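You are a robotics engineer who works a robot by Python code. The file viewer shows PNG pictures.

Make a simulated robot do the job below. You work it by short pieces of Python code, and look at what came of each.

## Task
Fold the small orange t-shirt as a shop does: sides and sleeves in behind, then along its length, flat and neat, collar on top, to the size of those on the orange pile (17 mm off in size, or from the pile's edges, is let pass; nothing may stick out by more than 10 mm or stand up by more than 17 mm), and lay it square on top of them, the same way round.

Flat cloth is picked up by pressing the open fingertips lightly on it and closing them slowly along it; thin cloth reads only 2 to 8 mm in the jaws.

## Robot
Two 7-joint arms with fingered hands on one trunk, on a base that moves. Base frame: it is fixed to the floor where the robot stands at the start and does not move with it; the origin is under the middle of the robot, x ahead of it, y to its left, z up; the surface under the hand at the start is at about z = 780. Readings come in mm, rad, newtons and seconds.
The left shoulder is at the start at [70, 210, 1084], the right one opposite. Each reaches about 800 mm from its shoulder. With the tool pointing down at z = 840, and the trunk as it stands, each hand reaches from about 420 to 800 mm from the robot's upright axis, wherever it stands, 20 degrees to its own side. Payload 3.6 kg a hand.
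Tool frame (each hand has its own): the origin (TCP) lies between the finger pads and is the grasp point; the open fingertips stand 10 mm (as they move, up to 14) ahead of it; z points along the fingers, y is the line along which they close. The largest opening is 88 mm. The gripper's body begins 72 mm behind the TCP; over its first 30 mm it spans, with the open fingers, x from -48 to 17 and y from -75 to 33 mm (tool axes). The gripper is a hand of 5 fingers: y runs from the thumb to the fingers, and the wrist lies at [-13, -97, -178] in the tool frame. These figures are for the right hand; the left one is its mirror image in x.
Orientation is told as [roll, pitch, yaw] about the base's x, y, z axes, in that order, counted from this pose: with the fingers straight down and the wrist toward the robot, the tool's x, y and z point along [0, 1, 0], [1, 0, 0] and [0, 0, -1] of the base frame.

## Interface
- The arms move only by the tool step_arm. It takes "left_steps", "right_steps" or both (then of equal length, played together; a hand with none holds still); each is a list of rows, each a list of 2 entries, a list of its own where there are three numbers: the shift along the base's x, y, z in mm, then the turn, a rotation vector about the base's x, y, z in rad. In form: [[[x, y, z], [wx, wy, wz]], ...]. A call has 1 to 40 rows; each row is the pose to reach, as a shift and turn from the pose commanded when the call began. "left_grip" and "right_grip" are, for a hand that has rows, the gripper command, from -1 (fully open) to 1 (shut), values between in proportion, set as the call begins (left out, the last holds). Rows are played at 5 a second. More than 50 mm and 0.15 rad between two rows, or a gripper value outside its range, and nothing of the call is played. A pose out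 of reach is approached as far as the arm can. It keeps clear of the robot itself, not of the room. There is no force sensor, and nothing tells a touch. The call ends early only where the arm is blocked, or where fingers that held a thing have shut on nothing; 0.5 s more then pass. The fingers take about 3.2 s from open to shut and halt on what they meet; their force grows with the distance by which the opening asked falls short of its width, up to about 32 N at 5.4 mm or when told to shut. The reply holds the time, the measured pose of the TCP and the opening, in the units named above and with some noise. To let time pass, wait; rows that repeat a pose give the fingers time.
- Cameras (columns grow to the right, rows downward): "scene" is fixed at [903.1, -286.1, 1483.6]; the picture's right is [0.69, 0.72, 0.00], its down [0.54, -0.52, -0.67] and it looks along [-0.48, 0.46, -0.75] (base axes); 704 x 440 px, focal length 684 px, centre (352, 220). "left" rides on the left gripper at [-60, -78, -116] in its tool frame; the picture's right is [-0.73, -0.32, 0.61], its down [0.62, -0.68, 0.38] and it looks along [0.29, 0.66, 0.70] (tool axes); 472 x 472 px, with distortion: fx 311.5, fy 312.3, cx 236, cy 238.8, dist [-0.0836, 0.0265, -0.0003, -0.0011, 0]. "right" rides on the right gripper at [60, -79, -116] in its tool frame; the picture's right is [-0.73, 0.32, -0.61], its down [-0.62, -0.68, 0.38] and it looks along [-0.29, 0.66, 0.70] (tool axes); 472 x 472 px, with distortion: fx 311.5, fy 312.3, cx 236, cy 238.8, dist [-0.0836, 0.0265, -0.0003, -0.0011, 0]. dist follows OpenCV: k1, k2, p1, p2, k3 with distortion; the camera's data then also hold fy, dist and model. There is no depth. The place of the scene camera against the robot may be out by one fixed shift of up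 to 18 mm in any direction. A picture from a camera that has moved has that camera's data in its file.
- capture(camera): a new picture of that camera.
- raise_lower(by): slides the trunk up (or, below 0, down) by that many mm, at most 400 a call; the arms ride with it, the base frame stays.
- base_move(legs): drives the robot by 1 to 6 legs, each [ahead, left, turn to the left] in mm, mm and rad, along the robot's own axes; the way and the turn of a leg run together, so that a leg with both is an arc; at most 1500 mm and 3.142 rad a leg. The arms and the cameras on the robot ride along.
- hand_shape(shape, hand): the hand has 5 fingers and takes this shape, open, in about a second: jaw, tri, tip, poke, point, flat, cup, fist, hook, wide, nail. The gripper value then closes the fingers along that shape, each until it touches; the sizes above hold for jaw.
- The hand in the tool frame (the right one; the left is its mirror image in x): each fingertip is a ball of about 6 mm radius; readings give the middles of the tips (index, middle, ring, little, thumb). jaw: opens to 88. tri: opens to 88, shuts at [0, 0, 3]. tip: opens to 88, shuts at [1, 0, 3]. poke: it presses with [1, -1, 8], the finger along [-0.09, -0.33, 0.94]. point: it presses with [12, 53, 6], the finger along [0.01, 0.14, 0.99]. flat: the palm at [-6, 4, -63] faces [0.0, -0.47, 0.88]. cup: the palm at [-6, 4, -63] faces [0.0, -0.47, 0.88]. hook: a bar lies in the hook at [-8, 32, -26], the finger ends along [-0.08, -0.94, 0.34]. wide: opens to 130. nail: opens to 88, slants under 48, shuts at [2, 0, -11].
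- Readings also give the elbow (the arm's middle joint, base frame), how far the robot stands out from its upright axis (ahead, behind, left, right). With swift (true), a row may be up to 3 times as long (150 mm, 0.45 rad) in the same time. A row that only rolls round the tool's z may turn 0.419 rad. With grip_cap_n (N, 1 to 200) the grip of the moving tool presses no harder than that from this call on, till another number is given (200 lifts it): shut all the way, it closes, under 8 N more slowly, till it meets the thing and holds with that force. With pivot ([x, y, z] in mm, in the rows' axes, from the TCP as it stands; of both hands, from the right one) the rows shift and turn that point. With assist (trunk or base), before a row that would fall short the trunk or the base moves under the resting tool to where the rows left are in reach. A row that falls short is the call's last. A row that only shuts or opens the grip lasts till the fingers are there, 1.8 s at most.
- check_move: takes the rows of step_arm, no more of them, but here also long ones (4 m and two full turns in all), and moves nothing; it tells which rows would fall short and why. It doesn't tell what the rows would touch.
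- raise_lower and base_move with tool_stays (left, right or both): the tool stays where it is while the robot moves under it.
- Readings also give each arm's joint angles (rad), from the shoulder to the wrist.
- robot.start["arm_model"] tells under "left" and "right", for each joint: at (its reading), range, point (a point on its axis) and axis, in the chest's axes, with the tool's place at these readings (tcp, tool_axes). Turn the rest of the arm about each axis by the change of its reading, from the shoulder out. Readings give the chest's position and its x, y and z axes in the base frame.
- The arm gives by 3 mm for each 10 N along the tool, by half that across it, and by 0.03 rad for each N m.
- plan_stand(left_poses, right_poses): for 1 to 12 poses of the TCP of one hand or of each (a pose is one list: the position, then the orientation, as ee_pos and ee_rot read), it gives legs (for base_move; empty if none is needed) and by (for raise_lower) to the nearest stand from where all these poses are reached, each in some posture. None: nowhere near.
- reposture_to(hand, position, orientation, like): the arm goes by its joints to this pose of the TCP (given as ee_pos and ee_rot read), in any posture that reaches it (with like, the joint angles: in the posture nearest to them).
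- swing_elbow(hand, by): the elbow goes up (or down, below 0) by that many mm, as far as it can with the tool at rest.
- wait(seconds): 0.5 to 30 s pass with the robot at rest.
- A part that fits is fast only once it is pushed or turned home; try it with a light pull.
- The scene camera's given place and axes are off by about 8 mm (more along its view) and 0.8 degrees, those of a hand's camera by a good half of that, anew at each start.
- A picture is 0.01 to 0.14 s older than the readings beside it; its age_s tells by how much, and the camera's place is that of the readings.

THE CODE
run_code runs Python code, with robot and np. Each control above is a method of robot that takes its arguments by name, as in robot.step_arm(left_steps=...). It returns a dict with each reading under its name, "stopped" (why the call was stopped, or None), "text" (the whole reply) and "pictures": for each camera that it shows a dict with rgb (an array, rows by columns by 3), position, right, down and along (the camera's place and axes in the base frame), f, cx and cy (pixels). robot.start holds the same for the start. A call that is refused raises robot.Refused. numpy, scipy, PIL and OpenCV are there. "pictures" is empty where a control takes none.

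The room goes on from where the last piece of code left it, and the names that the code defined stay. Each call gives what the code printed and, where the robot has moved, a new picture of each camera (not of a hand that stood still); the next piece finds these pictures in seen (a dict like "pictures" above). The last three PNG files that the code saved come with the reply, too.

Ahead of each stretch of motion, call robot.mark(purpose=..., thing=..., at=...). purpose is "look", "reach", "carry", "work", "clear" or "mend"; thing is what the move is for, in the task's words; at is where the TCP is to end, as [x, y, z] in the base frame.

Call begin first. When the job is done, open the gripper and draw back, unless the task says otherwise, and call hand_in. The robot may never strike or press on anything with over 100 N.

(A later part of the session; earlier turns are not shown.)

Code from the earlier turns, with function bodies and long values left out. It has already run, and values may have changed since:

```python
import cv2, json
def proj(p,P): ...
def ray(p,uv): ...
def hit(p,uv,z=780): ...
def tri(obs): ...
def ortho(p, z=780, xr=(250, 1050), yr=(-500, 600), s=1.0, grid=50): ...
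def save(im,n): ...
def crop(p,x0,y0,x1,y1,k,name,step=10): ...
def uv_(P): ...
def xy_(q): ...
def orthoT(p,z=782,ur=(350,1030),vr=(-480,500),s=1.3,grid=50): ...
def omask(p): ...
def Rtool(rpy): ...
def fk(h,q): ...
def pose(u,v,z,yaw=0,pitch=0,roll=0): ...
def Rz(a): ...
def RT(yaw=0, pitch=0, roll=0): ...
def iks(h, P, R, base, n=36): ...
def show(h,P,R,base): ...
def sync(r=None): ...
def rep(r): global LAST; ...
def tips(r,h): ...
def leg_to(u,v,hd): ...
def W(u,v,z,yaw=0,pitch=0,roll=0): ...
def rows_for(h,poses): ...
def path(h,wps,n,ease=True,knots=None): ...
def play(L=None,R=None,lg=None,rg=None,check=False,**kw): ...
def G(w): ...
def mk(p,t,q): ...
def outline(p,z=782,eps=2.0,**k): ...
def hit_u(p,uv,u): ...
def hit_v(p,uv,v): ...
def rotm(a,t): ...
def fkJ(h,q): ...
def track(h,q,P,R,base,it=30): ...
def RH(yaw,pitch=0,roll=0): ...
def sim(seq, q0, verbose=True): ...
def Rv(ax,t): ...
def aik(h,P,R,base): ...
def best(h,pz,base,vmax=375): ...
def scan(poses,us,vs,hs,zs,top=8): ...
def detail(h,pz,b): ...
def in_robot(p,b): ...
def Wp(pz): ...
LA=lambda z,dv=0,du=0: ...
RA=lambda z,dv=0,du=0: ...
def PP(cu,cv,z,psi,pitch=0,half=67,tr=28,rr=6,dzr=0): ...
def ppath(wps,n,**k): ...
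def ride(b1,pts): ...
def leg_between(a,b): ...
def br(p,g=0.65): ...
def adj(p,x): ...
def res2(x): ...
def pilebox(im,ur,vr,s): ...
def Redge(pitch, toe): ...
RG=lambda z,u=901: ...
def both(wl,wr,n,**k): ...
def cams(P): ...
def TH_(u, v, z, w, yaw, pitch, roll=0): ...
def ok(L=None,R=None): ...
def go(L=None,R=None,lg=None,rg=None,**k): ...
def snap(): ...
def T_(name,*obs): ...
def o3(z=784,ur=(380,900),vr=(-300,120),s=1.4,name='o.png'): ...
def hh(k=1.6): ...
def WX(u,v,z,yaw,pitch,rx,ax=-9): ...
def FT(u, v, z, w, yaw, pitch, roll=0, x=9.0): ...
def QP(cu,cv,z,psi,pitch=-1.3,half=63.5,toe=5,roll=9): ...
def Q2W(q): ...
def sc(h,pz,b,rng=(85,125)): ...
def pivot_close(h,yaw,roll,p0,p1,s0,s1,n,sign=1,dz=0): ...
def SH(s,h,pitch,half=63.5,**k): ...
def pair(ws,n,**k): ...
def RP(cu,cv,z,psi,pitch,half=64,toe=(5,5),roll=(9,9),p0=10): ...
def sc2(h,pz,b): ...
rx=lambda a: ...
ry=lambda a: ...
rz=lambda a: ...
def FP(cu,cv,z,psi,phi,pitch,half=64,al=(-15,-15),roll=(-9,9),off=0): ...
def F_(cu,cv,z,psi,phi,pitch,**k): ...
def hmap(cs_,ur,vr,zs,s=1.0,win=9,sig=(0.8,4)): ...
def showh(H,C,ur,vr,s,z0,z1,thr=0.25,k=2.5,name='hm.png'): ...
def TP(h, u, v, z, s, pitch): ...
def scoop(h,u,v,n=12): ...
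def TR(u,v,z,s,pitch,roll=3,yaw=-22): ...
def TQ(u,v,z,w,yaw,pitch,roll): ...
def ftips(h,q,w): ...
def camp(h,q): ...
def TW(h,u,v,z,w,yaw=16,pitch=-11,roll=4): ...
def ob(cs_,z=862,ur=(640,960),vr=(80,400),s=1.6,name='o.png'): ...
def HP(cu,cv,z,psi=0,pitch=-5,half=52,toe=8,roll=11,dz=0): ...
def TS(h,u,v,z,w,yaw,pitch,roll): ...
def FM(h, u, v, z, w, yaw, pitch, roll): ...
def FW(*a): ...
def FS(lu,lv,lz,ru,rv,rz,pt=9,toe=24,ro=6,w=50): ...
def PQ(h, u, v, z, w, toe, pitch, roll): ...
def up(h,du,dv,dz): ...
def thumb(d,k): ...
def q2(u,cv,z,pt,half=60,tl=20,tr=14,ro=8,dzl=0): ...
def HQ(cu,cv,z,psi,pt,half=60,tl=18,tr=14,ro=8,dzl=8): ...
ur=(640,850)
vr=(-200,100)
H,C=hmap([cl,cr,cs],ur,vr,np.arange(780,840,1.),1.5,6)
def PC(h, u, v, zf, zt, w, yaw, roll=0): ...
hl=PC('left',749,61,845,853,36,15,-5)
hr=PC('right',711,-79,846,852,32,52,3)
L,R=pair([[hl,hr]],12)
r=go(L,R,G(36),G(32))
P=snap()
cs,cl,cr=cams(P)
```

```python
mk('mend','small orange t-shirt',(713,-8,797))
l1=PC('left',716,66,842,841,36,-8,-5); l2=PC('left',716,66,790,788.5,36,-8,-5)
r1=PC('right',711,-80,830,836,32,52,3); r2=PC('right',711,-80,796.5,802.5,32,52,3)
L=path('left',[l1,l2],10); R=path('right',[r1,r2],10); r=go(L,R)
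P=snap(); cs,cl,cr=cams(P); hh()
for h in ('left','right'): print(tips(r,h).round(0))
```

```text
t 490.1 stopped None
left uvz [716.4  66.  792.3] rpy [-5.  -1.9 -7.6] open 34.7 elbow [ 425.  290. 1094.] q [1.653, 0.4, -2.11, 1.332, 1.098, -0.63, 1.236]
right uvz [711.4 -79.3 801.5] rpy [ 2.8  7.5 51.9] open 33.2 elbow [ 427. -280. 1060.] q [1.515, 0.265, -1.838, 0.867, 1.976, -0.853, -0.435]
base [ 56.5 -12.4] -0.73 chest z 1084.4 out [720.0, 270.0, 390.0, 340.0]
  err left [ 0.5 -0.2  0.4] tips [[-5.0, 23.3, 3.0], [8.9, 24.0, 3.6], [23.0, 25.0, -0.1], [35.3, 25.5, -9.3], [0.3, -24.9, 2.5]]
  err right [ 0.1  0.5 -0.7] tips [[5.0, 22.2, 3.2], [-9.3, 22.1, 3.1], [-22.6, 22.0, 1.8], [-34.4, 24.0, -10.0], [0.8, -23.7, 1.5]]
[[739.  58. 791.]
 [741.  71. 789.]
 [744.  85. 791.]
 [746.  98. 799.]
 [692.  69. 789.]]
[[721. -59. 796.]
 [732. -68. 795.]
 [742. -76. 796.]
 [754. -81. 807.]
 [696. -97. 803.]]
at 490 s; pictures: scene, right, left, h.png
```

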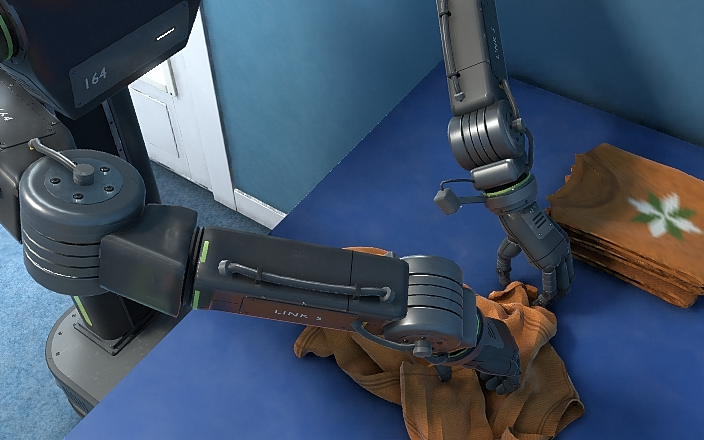

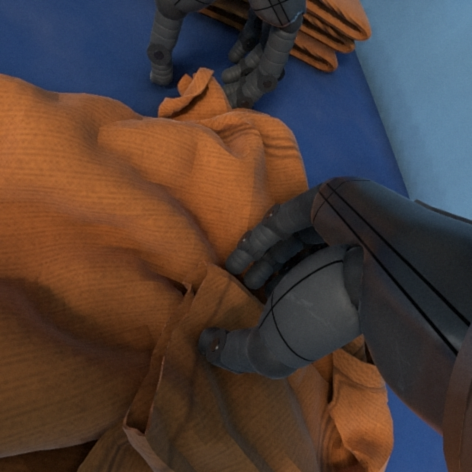

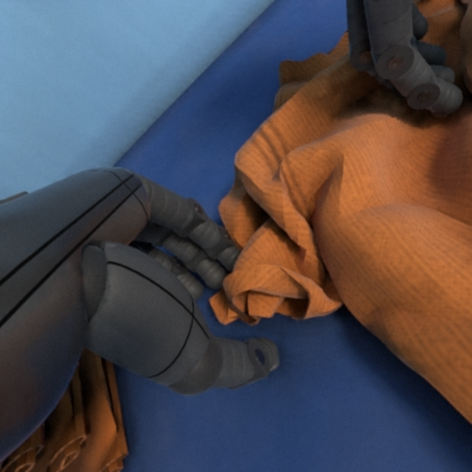

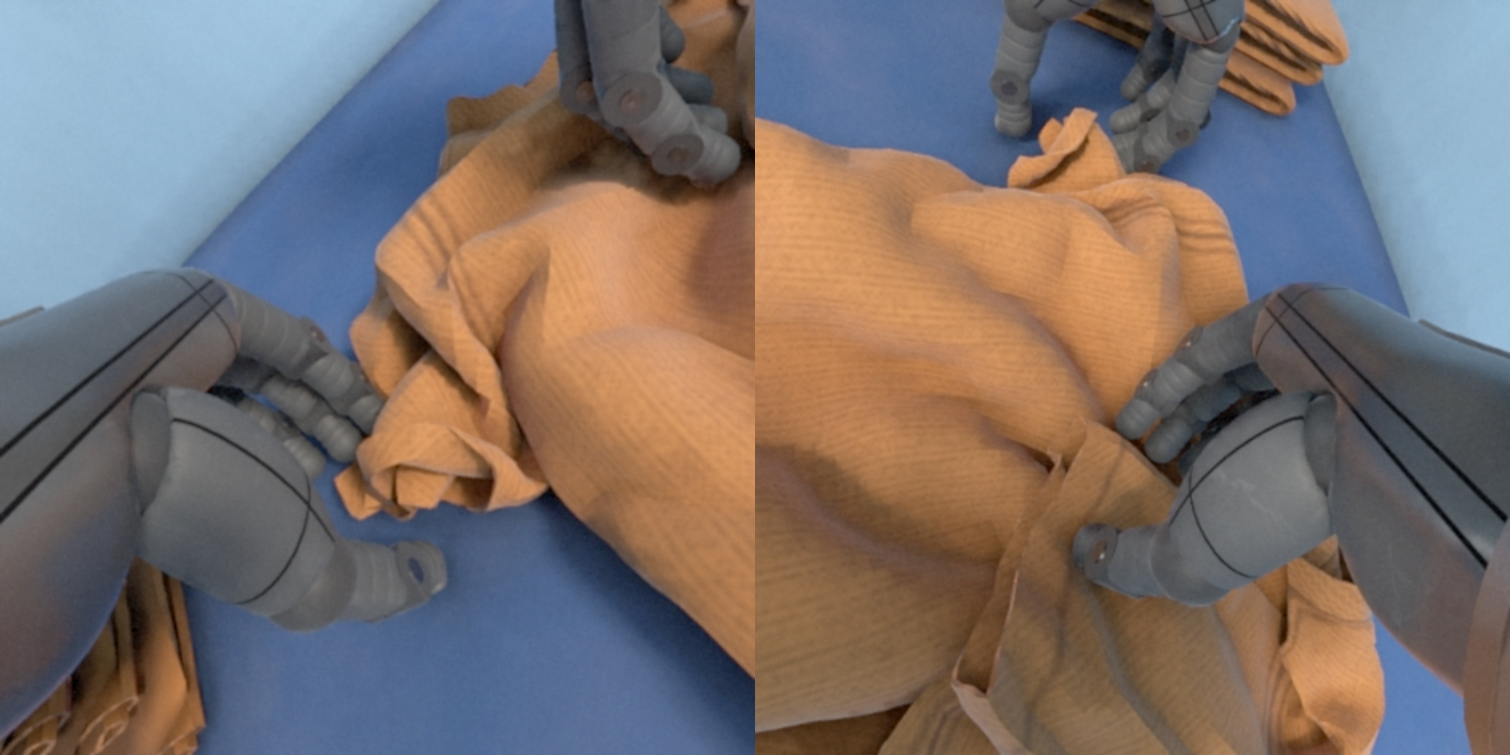

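```python
r=go([up('left',0,0,0) for z in range(8)],[up('right',0,0,z) for z in (-1.5,-2,-2,-2,-2,-1.5,-1,-1)],1,1)
L=path('left',[up('left',-5,8,35)],4); R=path('right',[up('right',-5,-12,45)],4); r=go(L,R)
P=snap(); cs,cl,cr=cams(P); hh()
```

```text
t 492.3 stopped None
left uvz [715.6  66.  792.9] rpy [-5.1 -1.9 -7.6] open 0.0 elbow [ 425.  290. 1094.] q [1.655, 0.401, -2.11, 1.335, 1.098, -0.632, 1.236]
right uvz [710.7 -79.  800. ] rpy [ 2.8  7.5 51.9] open 0.0 elbow [ 426. -280. 1059.] q [1.511, 0.265, -1.838, 0.869, 1.972, -0.85, -0.433]
base [ 56.5 -12.4] -0.73 chest z 1084.3 out [720.0, 270.0, 390.0, 340.0]
  err left [-0.4 -0.3  1. ] tips [[-5.1, 3.7, 4.2], [9.8, -1.7, 3.8], [22.3, -0.7, 0.7], [35.8, 0.3, -9.5], [0.0, -5.7, 3.3]]
  err right [-0.7  0.8 -1.2] tips [[6.9, 3.6, 3.9], [-10.1, 2.3, 3.9], [-22.5, -1.4, -0.1], [-36.7, 0.7, -9.8], [-0.8, -9.0, 2.7]]
t 493.7 stopped None
left uvz [710.6  74.5 826.6] rpy [-5.  -1.9 -7.6] open 0.0 elbow [ 417.  304. 1119.] q [1.751, 0.445, -2.129, 1.417, 1.162, -0.66, 1.215]
right uvz [706.4 -91.8 845.6] rpy [ 2.8  7.4 51.8] open 0.0 elbow [ 422. -303. 1085.] q [1.604, 0.342, -1.827, 0.984, 1.965, -0.908, -0.374]
base [ 56.5 -12.4] -0.73 chest z 1082.6 out [710.0, 270.0, 400.0, 360.0]
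  err left [-0.4  0.3 -0.3] tips [[-6.1, 5.4, 4.5], [9.7, -2.7, 3.6], [22.3, -0.7, 0.7], [35.8, 0.3, -9.5], [0.1, -3.3, 2.1]]
  err right [ 0.   0.  -0.6] tips [[6.9, 3.6, 3.9], [-10.1, 2.3, 3.9], [-22.5, -1.4, -0.1], [-36.7, 0.7, -9.8], [-0.8, -9.0, 2.7]]
at 494 s; pictures: scene, right, left, h.png
```

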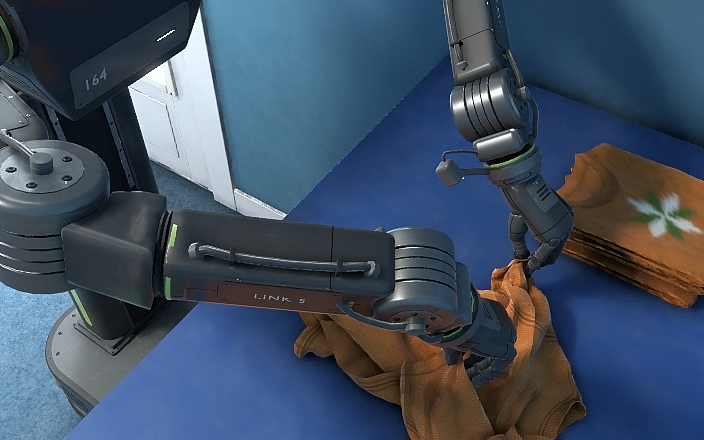

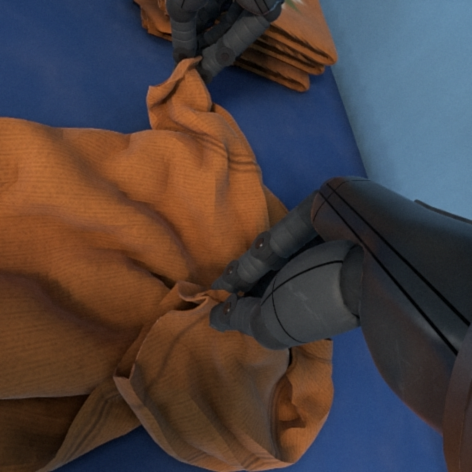

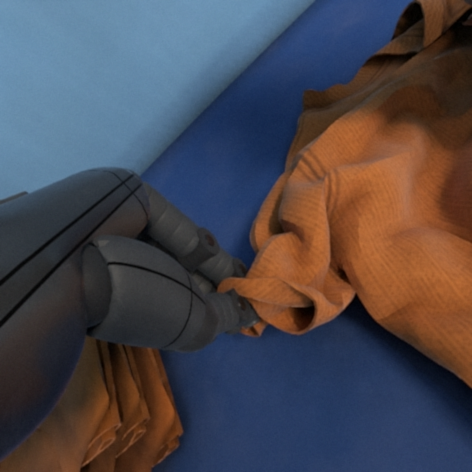

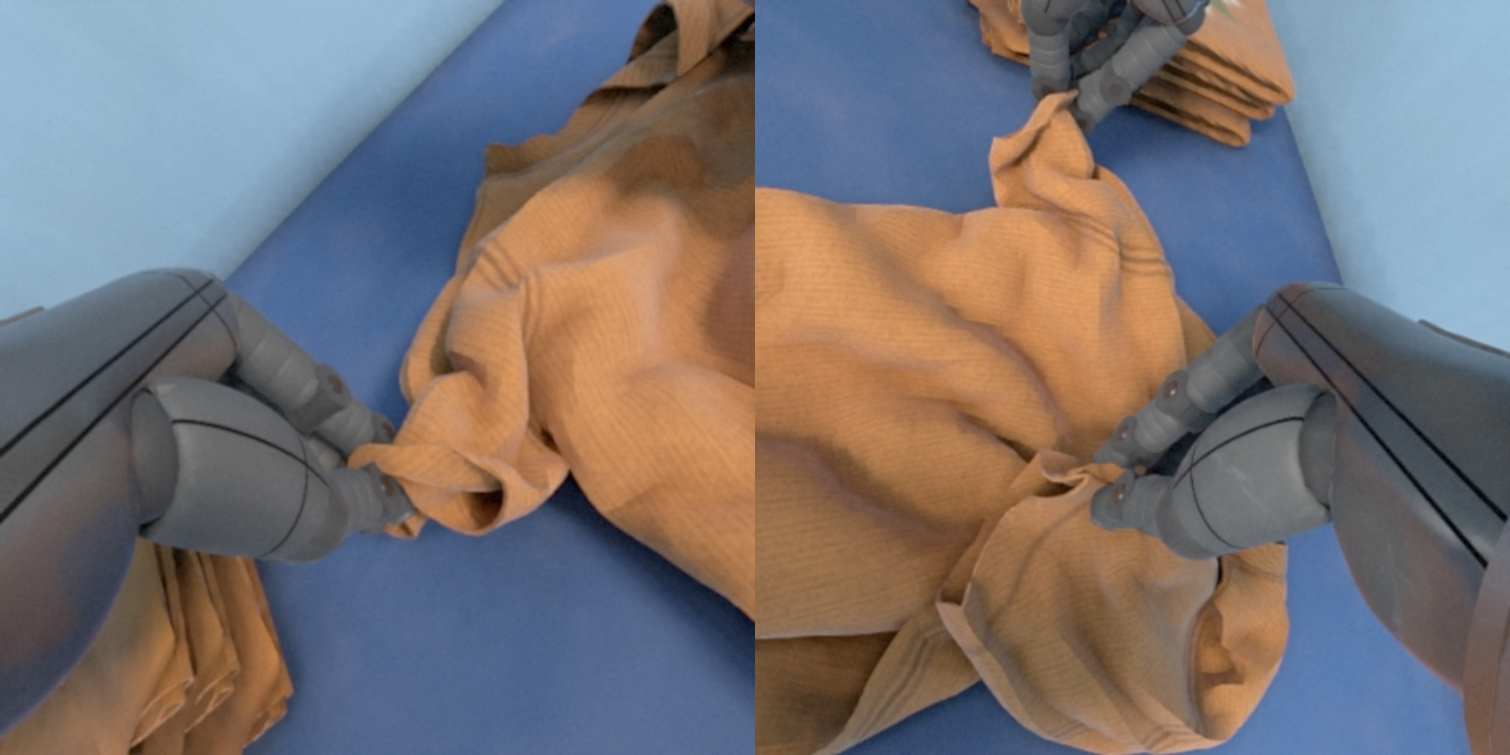

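```python
mk('mend','small orange t-shirt',(655,-100,830))
L=path('left',[W(690,90,850,-12,-2,-5),W(668,108,850,-20,-2,-5),W(655,118,835,-25,-2,-5)],16,knots=[0,.3,.65,1])
R=path('right',[W(700,-160,915,56,4,3),W(675,-265,895,60,0,3),W(655,-325,835,60,-4,3)],16)
r=go(L,R)
P=snap(); cs,cl,cr=cams(P); hh()
save(np.hstack([orthoT(br(c),790,(400,880),(-400,180),0.9) for c in (cl,cr,cs)]),'o.png')
```

```text
t 497.5 stopped None
left uvz [655.1 117.7 834.9] rpy [ -4.9  -1.8 -24.8] open 0.0 elbow [ 381.  372. 1132.] q [1.81, 0.696, -2.169, 1.658, 1.276, -0.508, 0.81]
right uvz [ 654.8 -325.1  833.9] rpy [ 2.9 -4.1 60. ] open 0.0 elbow [ 328. -452. 1055.] q [1.41, 0.92, -1.583, 1.108, 2.21, -1.03, -1.098]
base [ 56.5 -12.5] -0.73 chest z 1088.7 out [660.0, 270.0, 470.0, 500.0]
  err left [ 0.1 -0.3 -0.1] tips [[-6.1, 5.4, 4.5], [9.7, -2.7, 3.6], [22.3, -0.7, 0.7], [35.8, 0.3, -9.5], [0.1, -1.1, 1.8]]
  err right [-0.2 -0.1 -1.1] tips [[6.9, 3.6, 3.9], [-9.9, 0.7, 2.8], [-23.3, 0.7, 1.1], [-36.7, 0.7, -9.8], [-0.4, -7.7, 3.4]]
at 498 s; pictures: scene, right, left, h.png, o.png
```

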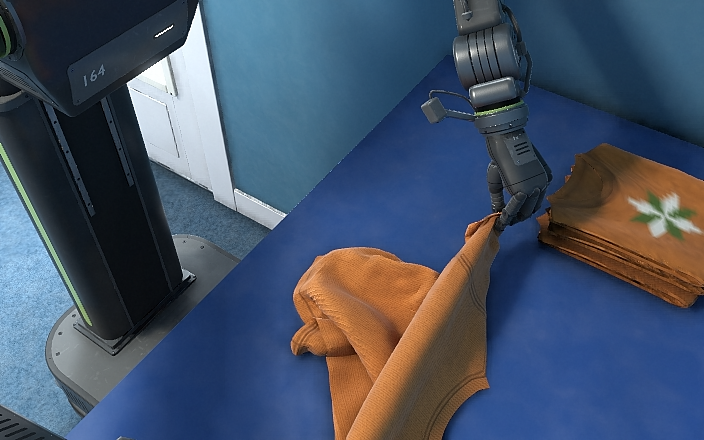

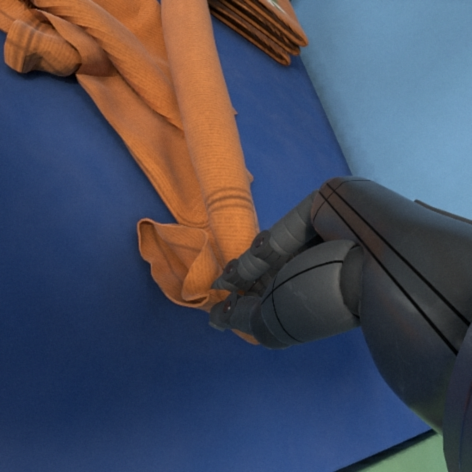

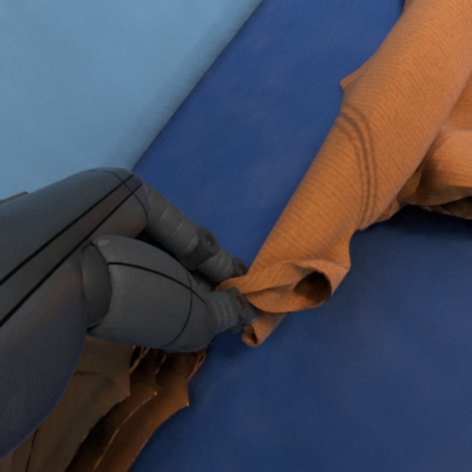

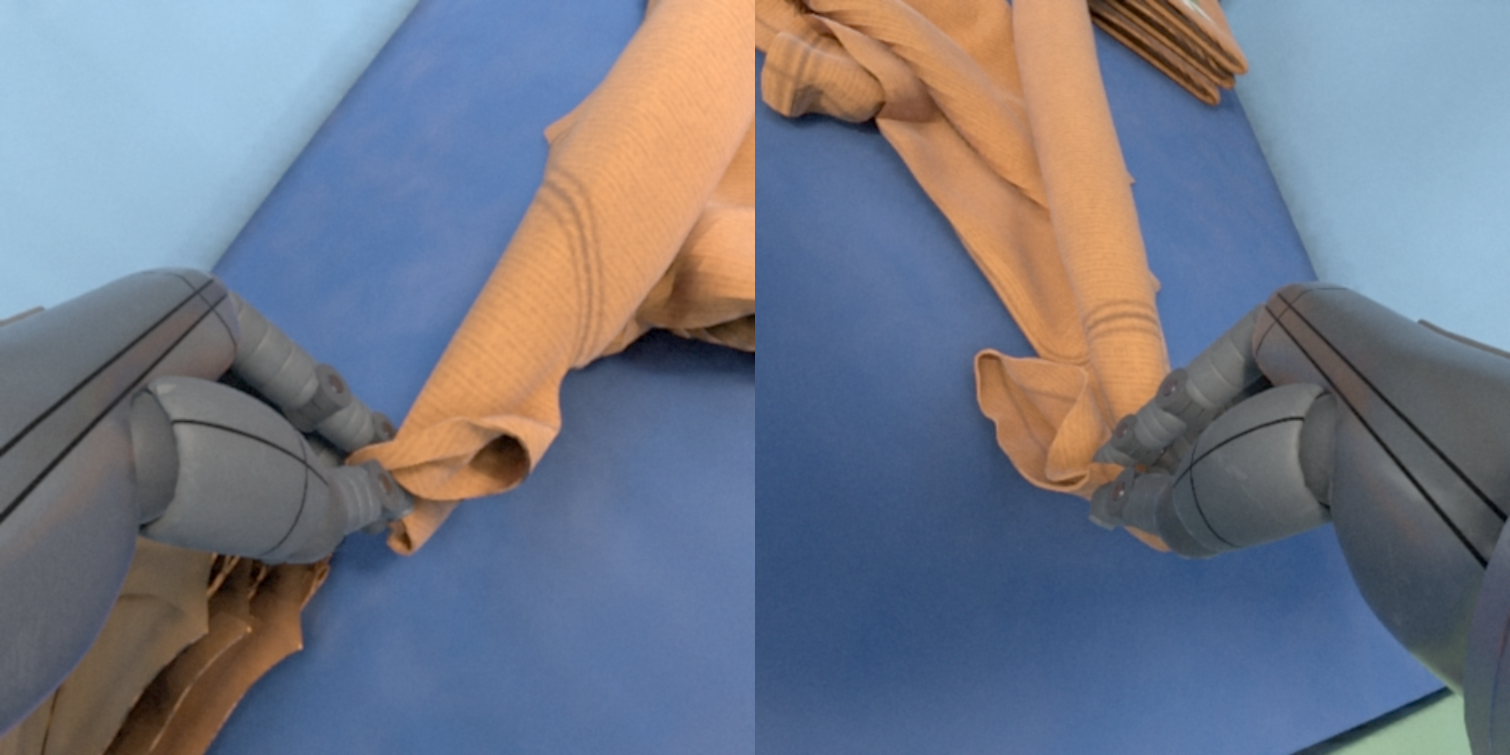

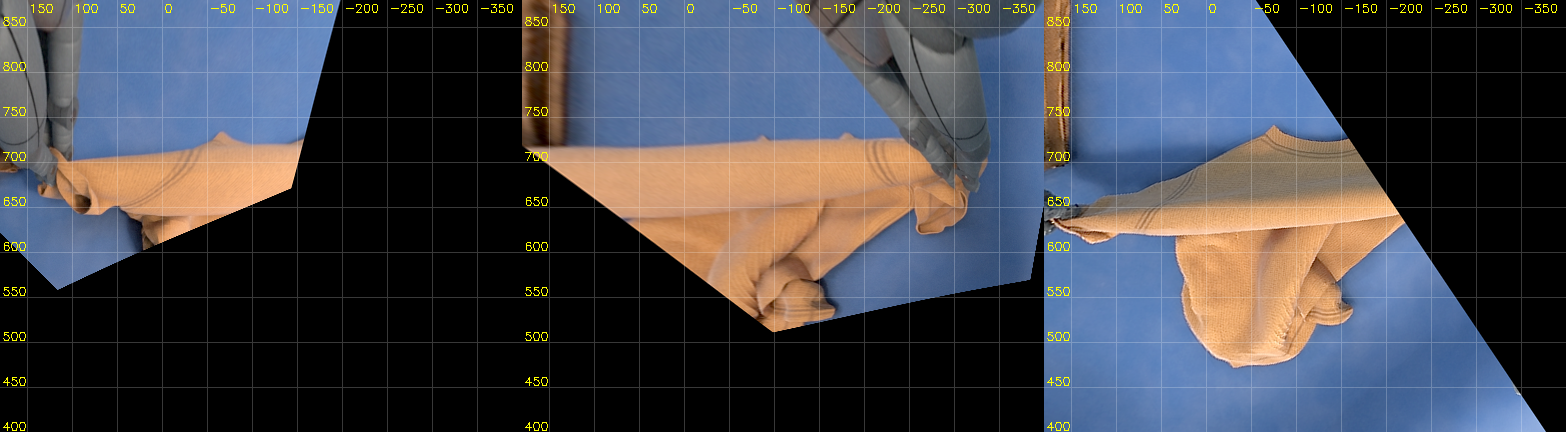

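```python
print('table end',uv_(hit(cr,(400,445),780)).round(0),uv_(hit(cr,(340,470),780)).round(0))
mk('mend','small orange t-shirt',(530,-105,1185))
r=robot.raise_lower(by=120); rep(r); sync(r)
L=path('left',[W(590,113,1060,-25,-6,-5),W(530,112,1185,-25,-10,-5)],14)
R=path('right',[W(590,-320,1060,52,-6,3),W(530,-320,1185,45,-10,3)],14)
r=go(L,R)
P=snap(); cs,cl,cr=cams(P); hh()
```

```text
table end [[ 859. -424.  780.]] [[ 771. -423.  780.]]
t 500.0 stopped None
left uvz [655.4 117.  954.4] rpy [ -4.9  -1.8 -24.8] open 0.0 elbow [ 381.  372. 1251.] q [1.805, 0.696, -2.164, 1.66, 1.269, -0.511, 0.813]
right uvz [ 654.9 -325.2  953.1] rpy [ 3. -4. 60.] open 0.0 elbow [ 327. -452. 1174.] q [1.403, 0.922, -1.573, 1.112, 2.201, -1.03, -1.093]
base [ 56.5 -12.5] -0.73 chest z 1208.9 out [660.0, 270.0, 470.0, 500.0]
t 504.1 stopped None
left uvz [ 531.1  107.1 1185.2] rpy [ -4.9  -9.9 -25.2] open 0.0 elbow [ 272.  445. 1326.] q [2.337, 1.031, -1.958, 2.211, 1.501, -0.916, 0.888]
right uvz [ 530.  -319.6 1185.1] rpy [  3.  -10.   44.9] open 0.0 elbow [ 201. -521. 1235.] q [1.829, 1.389, -1.41, 1.871, 2.005, -1.169, -0.271]
base [ 56.5 -12.4] -0.73 chest z 1208.5 out [520.0, 270.0, 520.0, 580.0]
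  err left [ 1.1 -4.9  0.2] tips [[-6.1, 5.4, 4.5], [9.7, -2.7, 3.6], [22.3, -0.7, 0.7], [35.8, 0.3, -9.5], [0.1, -1.1, 1.8]]
  err right [-0.   0.4  0.1] tips [[6.9, 3.6, 3.9], [-10.1, -0.4, 2.8], [-22.9, -0.6, 1.2], [-36.7, 0.7, -9.8], [0.1, -7.5, 3.3]]
at 504 s; pictures: scene, right, left, h.png
```

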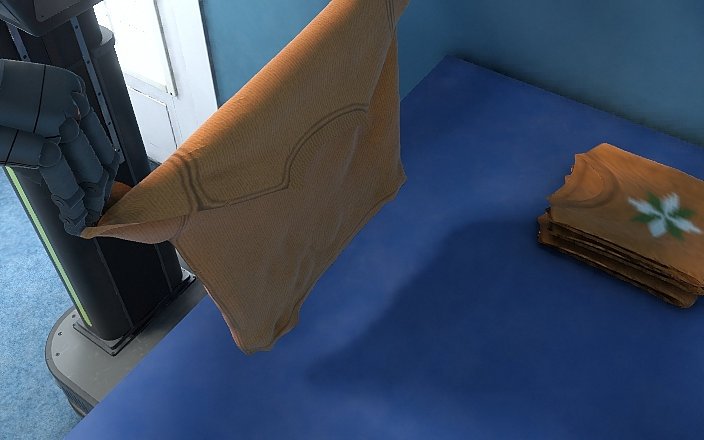

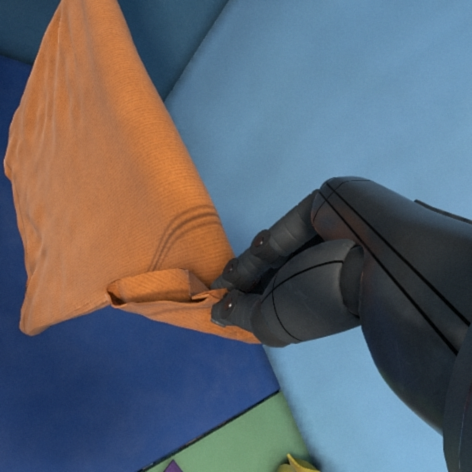

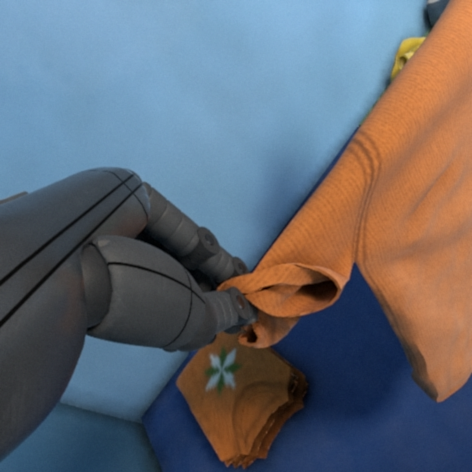

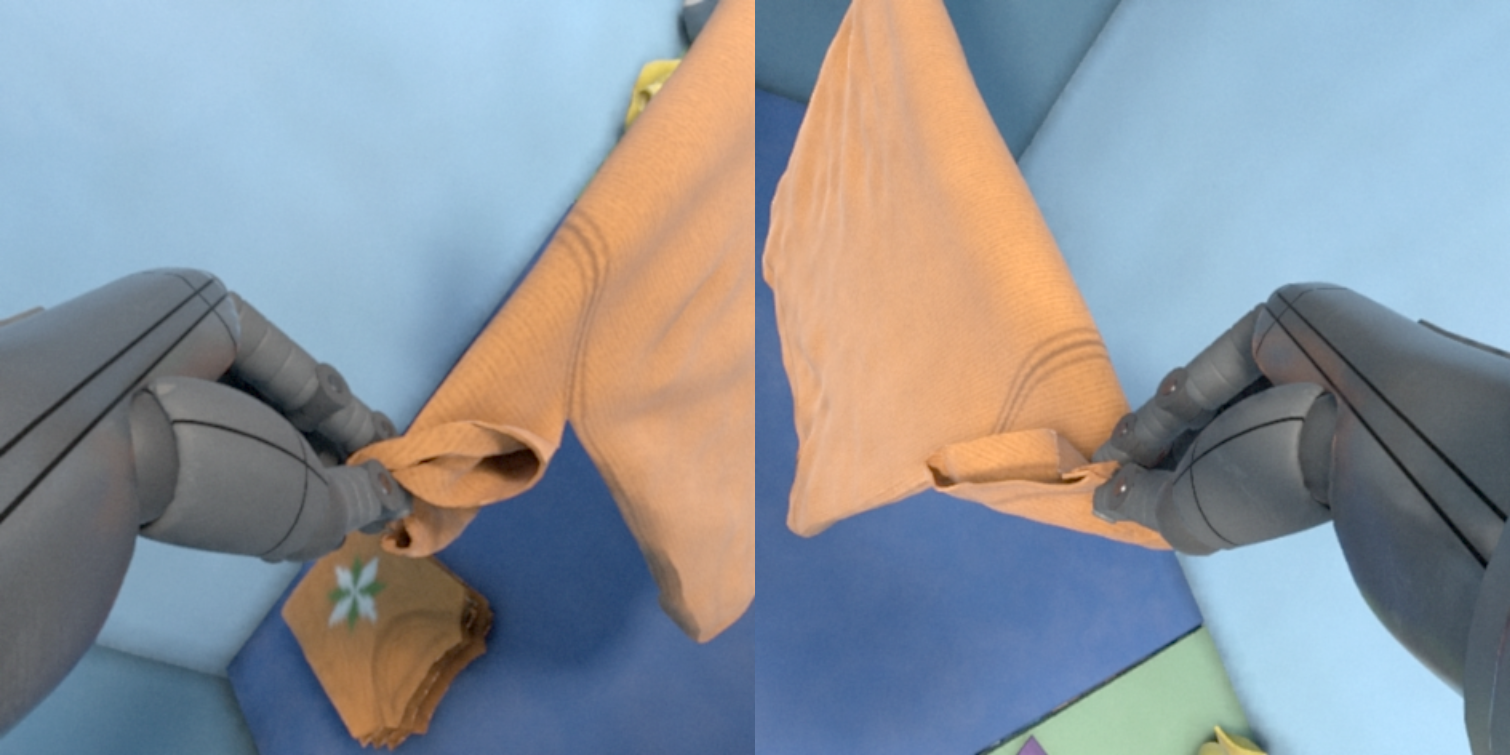

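```python
mk('mend','small orange t-shirt',(590,-205,1185))
lg=leg_to(125,-125,0); print(lg)
r=robot.base_move(legs=[lg]); rep(r); sync(r)
P=snap(); cs,cl,cr=cams(P); hh()
print(r['left_fingertips'],r['right_fingertips'])
```

```text
[69.16287448328771, -112.13250767250534, 0.012675497995302543]
t 506.2 stopped None
left uvz [ 596.4    3.2 1185.9] rpy [ -5.  -10.5 -24.4] open 0.0 elbow [ 337.  331. 1327.] q [2.335, 1.023, -1.958, 2.208, 1.491, -0.915, 0.897]
right uvz [ 600.2 -424.6 1187.5] rpy [  2.8 -10.   45.6] open 0.0 elbow [ 275. -634. 1234.] q [1.824, 1.389, -1.41, 1.859, 2.012, -1.169, -0.284]
base [ 125.9 -127.1] -0.15 chest z 1208.4 out [520.0, 270.0, 530.0, 570.0]
[[-6.1, 5.4, 4.5], [9.7, -2.7, 3.6], [22.3, -0.7, 0.7], [35.8, 0.3, -9.5], [0.1, -1.1, 1.8]] [[6.9, 3.6, 3.9], [-10.1, -0.4, 2.8], [-22.9, -0.6, 1.2], [-36.7, 0.7, -9.8], [0.1, -7.5, 3.3]]
at 506 s; pictures: scene, right, left, h.png
```

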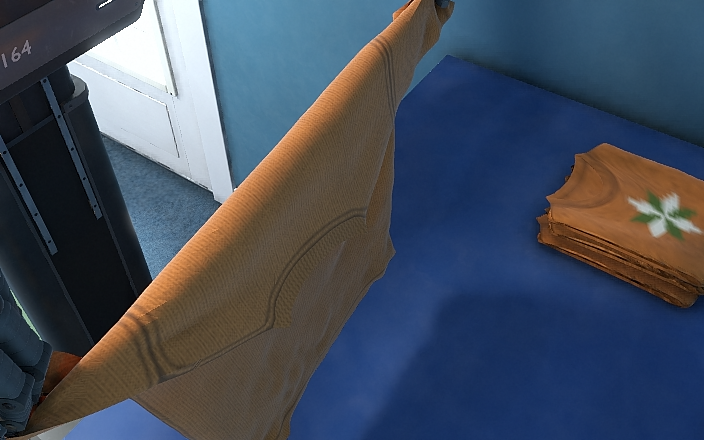

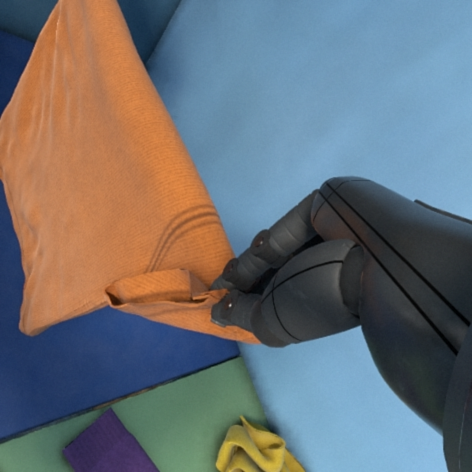

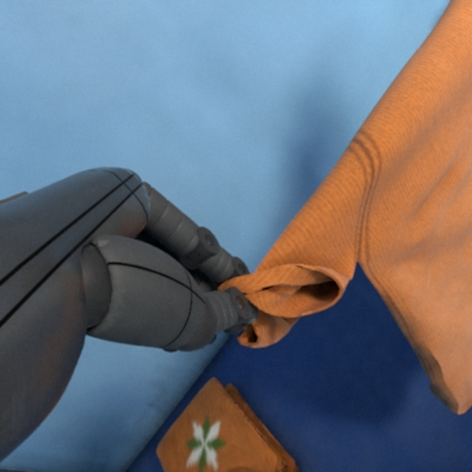

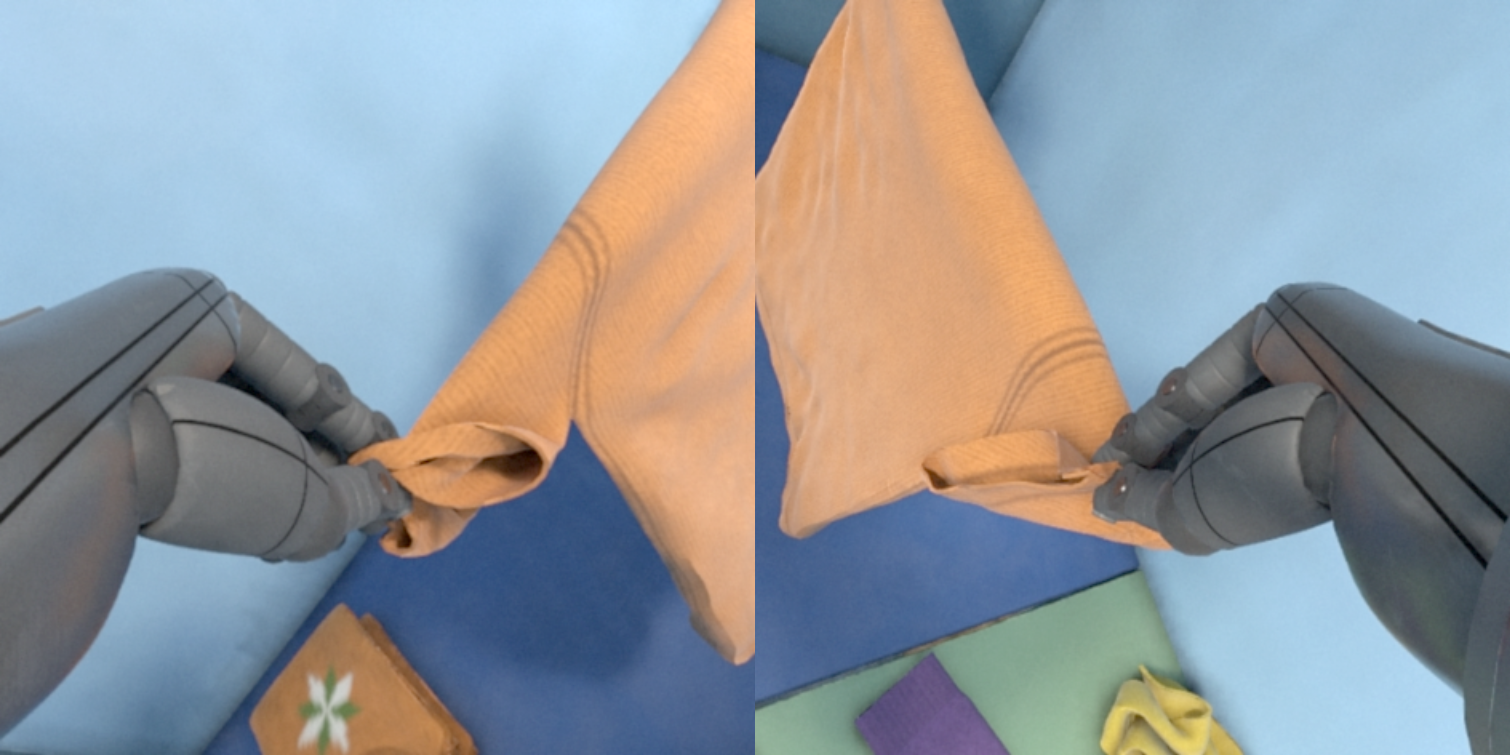

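```python
crop(br(cs),100,150,420,440,3,'s.png')
T_('hemL',(cl,(461,414)),(cs,(394,253)))
for z in (820,840,860,880): print(z,'hemL',uv_(hit(cl,(461,414),z)).round(0),'hemR',uv_(hit(cr,(22,333),z)).round(0), uv_(hit(cs,(394,253),z)).round(0))
T_('armpitL',(cl,(358,262)),(cs,(393,150)))
for z in (1030,1050,1070): print(z,'tips',uv_(hit(cs,(365,222),z)).round(0),uv_(hit(cs,(279,332),z)).round(0))
```

```text
hemL [572.2 -32.  865.2] [[-13.7, -1.5], [-10.7, 0.7]]
820 hemL [[570. -43. 820.]] hemR [[ 580. -308.  820.]] [[564.   8. 820.]]
840 hemL [[566. -41. 840.]] hemR [[ 576. -315.  840.]] [[572.  -6. 840.]]
860 hemL [[563. -39. 860.]] hemR [[ 572. -321.  860.]] [[580. -20. 860.]]
880 hemL [[559. -38. 880.]] hemR [[ 569. -327.  880.]] [[588. -35. 880.]]
armpitL [ 614.4  -77.9 1087.6] [[15.2, -2.2], [12.1, -3.6]]
1030 tips [[ 606. -126. 1030.]] [[ 613. -259. 1030.]]
1050 tips [[ 615. -141. 1050.]] [[ 622. -268. 1050.]]
1070 tips [[ 625. -156. 1070.]] [[ 631. -277. 1070.]]
at 506 s; pictures: s.png
```

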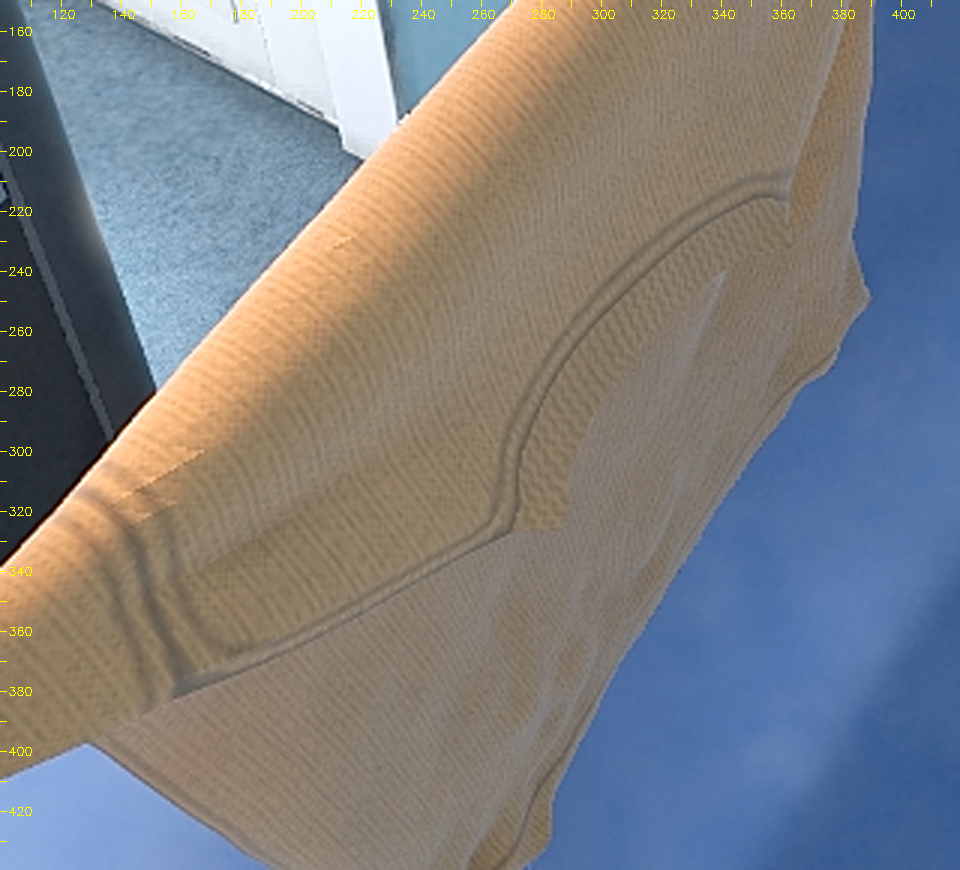

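```python
mk('mend','small orange t-shirt',(800,-140,890))
L=path('left',[W(522,68,1170,-28,-10,-5)],7); R=path('right',[W(528,-358,1195,42,-10,3)],7)
r=go(L,R)
r=robot.raise_lower(by=-70); rep(r); sync(r)
P=snap(); cs,cl,cr=cams(P)
save(cv2.resize(br(cs)['rgb'],None,fx=1.6,fy=1.6),'s.png')
for z in (785,800,815): print(z,'hemR',uv_(hit(cr,(22,333),z)).round(0))
```

```text
t 509.1 stopped None
left uvz [ 523.    67.3 1169.7] rpy [ -5.  -10.  -27.8] open 0.0 elbow [ 257.  382. 1257.] q [2.389, 1.412, -1.923, 2.429, 1.611, -1.037, 0.648]
right uvz [ 529.8 -363.1 1192.8] rpy [ 2.8 -9.9 42. ] open 0.0 elbow [ 248. -640. 1232.] q [1.866, 1.477, -1.342, 2.231, 1.901, -1.138, 0.106]
base [ 125.9 -127.1] -0.15 chest z 1208.4 out [450.0, 270.0, 580.0, 580.0]
  err left [ 1.  -0.7 -0.3] tips [[-6.1, 5.4, 4.5], [9.7, -2.7, 3.6], [22.3, -0.7, 0.7], [35.8, 0.3, -9.5], [0.1, -1.1, 1.8]]
  err right [ 1.8 -5.1 -2.2] tips [[6.9, 3.6, 3.9], [-10.1, -0.4, 2.8], [-22.9, -0.6, 1.2], [-36.7, 0.7, -9.8], [0.2, -5.8, 3.3]]
t 510.6 stopped None
left uvz [ 522.5   67.5 1100.1] rpy [ -5.  -10.  -27.8] open 0.0 elbow [ 255.  381. 1188.] q [2.445, 1.408, -1.976, 2.428, 1.621, -1.031, 0.646]
right uvz [ 529.8 -363.  1123.7] rpy [ 2.8 -9.9 42. ] open 0.0 elbow [ 248. -640. 1162.] q [1.929, 1.473, -1.4, 2.225, 1.906, -1.138, 0.105]
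base [ 125.9 -127.1] -0.15 chest z 1137.1 out [450.0, 270.0, 580.0, 580.0]
785 hemR [[ 511. -254.  785.]]
800 hemR [[ 508. -259.  800.]]
815 hemR [[ 504. -263.  815.]]
at 511 s; pictures: scene, right, left, s.png
```

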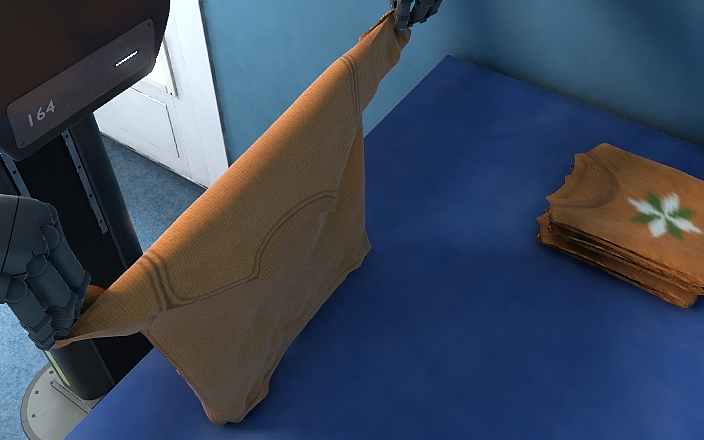

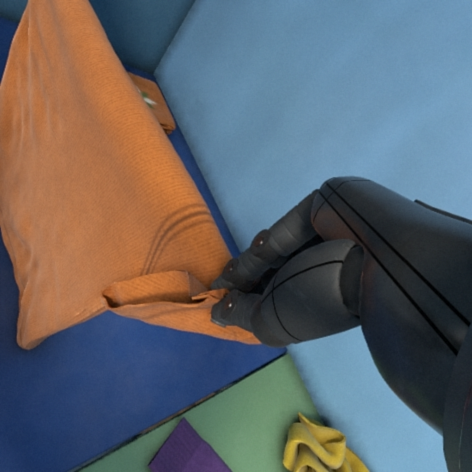

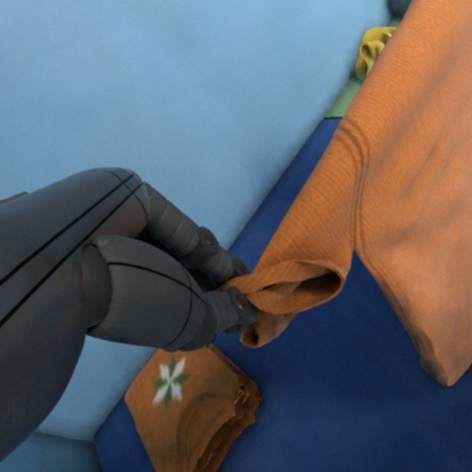

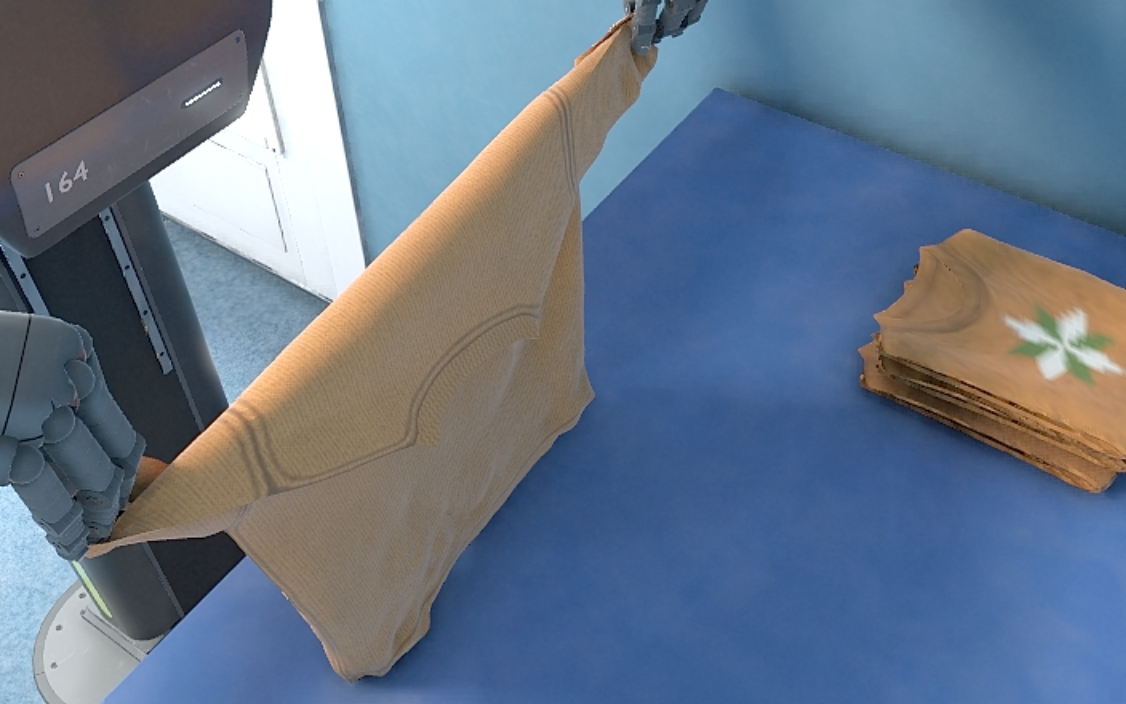

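```python
def two(ul,zl,ur_,zr,pt=-12,tl=26,tr=36,vl=68,vr=-360): return [W(ul,vl,zl,-tl,pt,-5),W(ur_,vr,zr,tr,pt,3)]
L,R=pair([two(560,1070,572,1090,-10,28,42),two(655,990,673,1002),two(750,915,772,920,-15),two(808,880,832,880,-18,tr=30)],20)
r=go(L,R)
P=snap(); cs,cl,cr=cams(P); hh()
```

```text
t 516.3 stopped None
left uvz [808.6  68.6 879.1] rpy [ -5. -18. -26.] open 0.0 elbow [ 439.  274. 1128.] q [1.569, 0.756, -1.979, 1.319, 1.651, -0.208, 0.129]
right uvz [ 832.5 -359.9  879.2] rpy [  3.3 -18.   29.9] open 0.0 elbow [ 434. -522. 1076.] q [1.299, 0.737, -1.484, 1.08, 1.864, -0.476, -0.452]
base [ 125.9 -127.1] -0.15 chest z 1139.5 out [740.0, 270.0, 480.0, 460.0]
  err left [ 0.6  0.6 -0.9] tips [[-6.1, 5.4, 4.5], [9.7, -2.7, 3.6], [22.3, -0.7, 0.7], [35.8, 0.3, -9.5], [0.1, -1.1, 1.8]]
  err right [ 0.5  0.1 -0.8] tips [[6.9, 3.6, 3.9], [-10.1, -0.4, 2.8], [-22.9, -0.6, 1.2], [-36.7, 0.7, -9.8], [0.1, -6.3, 2.4]]
at 516 s; pictures: scene, right, left, h.png
```

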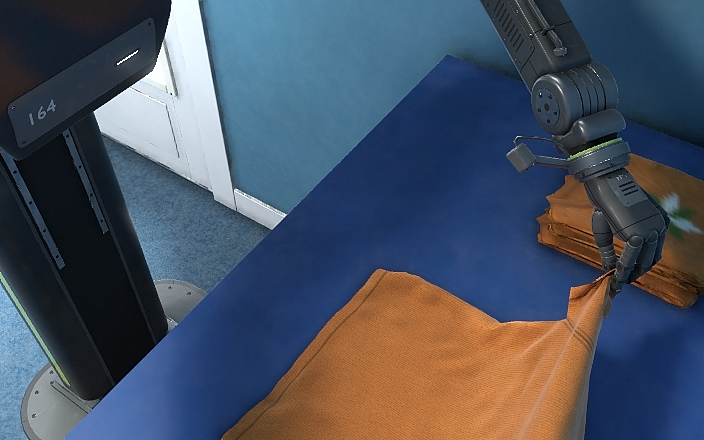

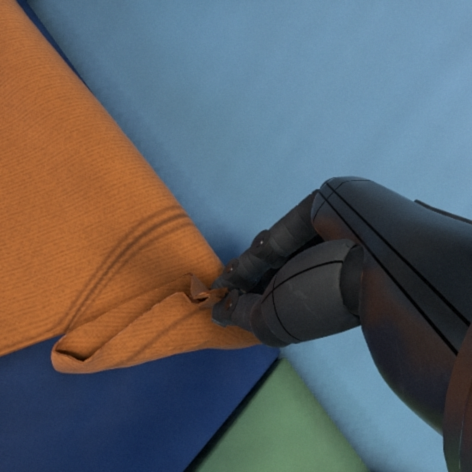

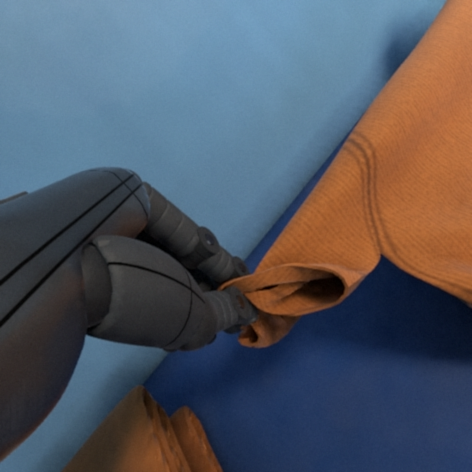

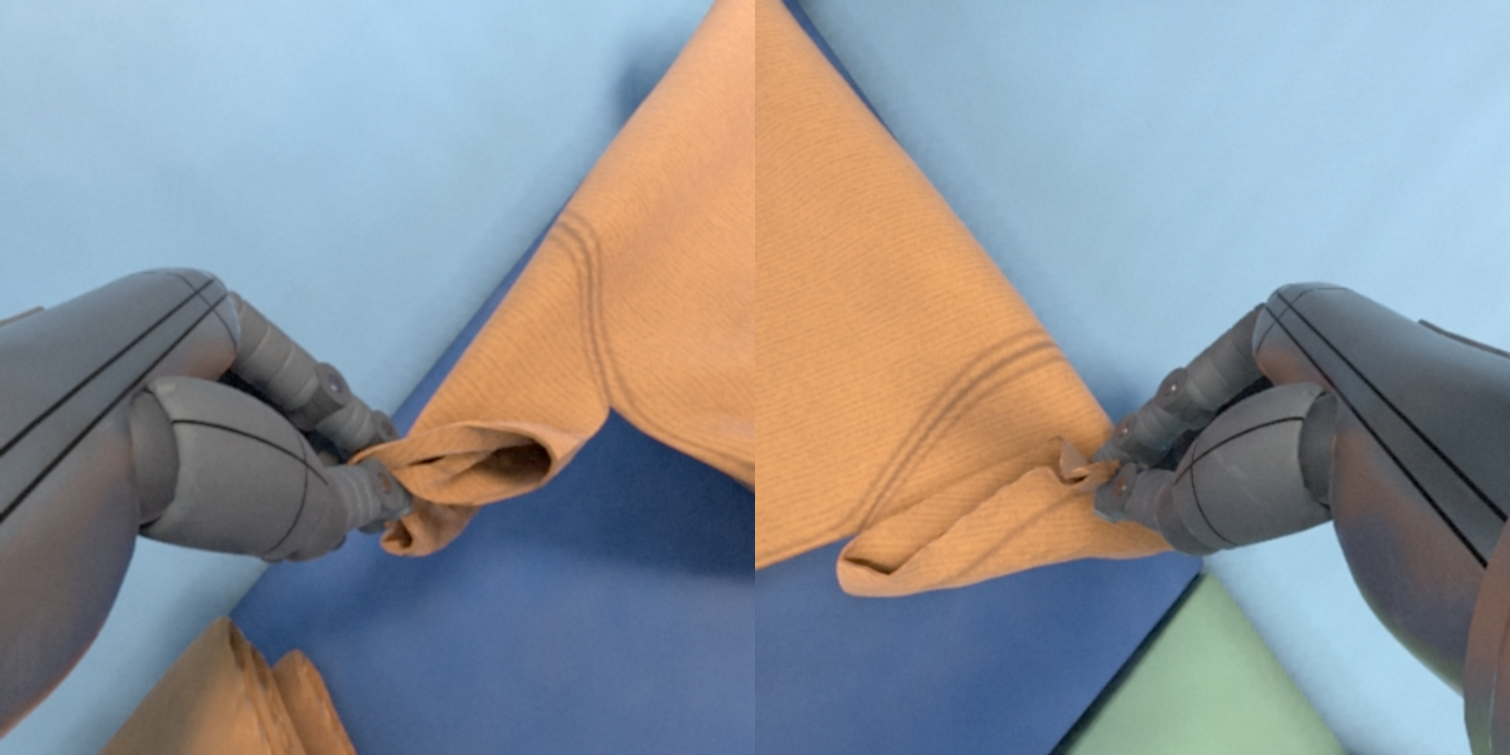

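```python
L,R=pair([two(800,858,824,858,-16,tr=31),two(775,832,799,832,-12,tr=33),two(748,812,772,812,-8,tr=35)],10)
r=go(L,R)
P=snap(); cs,cl,cr=cams(P); hh()
save(np.hstack([orthoT(br(c),786,(400,940),(-420,160),0.9) for c in (cl,cr,cs)]),'o.png')
```

```text
t 519.4 stopped None
left uvz [748.5  68.4 811.5] rpy [ -5.1  -8.1 -26. ] open 0.0 elbow [ 433.  281. 1118.] q [1.536, 0.785, -2.066, 1.456, 1.29, -0.274, 0.513]
right uvz [ 772.2 -359.9  811.3] rpy [ 3.1 -8.2 34.9] open 0.0 elbow [ 419. -537. 1067.] q [1.262, 0.798, -1.602, 1.211, 1.803, -0.508, -0.403]
base [ 125.9 -127.1] -0.15 chest z 1139.3 out [690.0, 270.0, 480.0, 470.0]
  err left [ 0.5  0.4 -0.5] tips [[-6.1, 5.4, 4.5], [9.7, -2.7, 3.6], [22.3, -0.7, 0.7], [35.8, 0.3, -9.5], [0.1, -1.1, 1.8]]
  err right [ 0.2  0.1 -0.7] tips [[6.9, 3.6, 3.9], [-10.1, -0.4, 2.8], [-22.9, -0.6, 1.2], [-36.7, 0.7, -9.8], [0.1, -6.3, 2.4]]
at 519 s; pictures: scene, right, left, h.png, o.png
```

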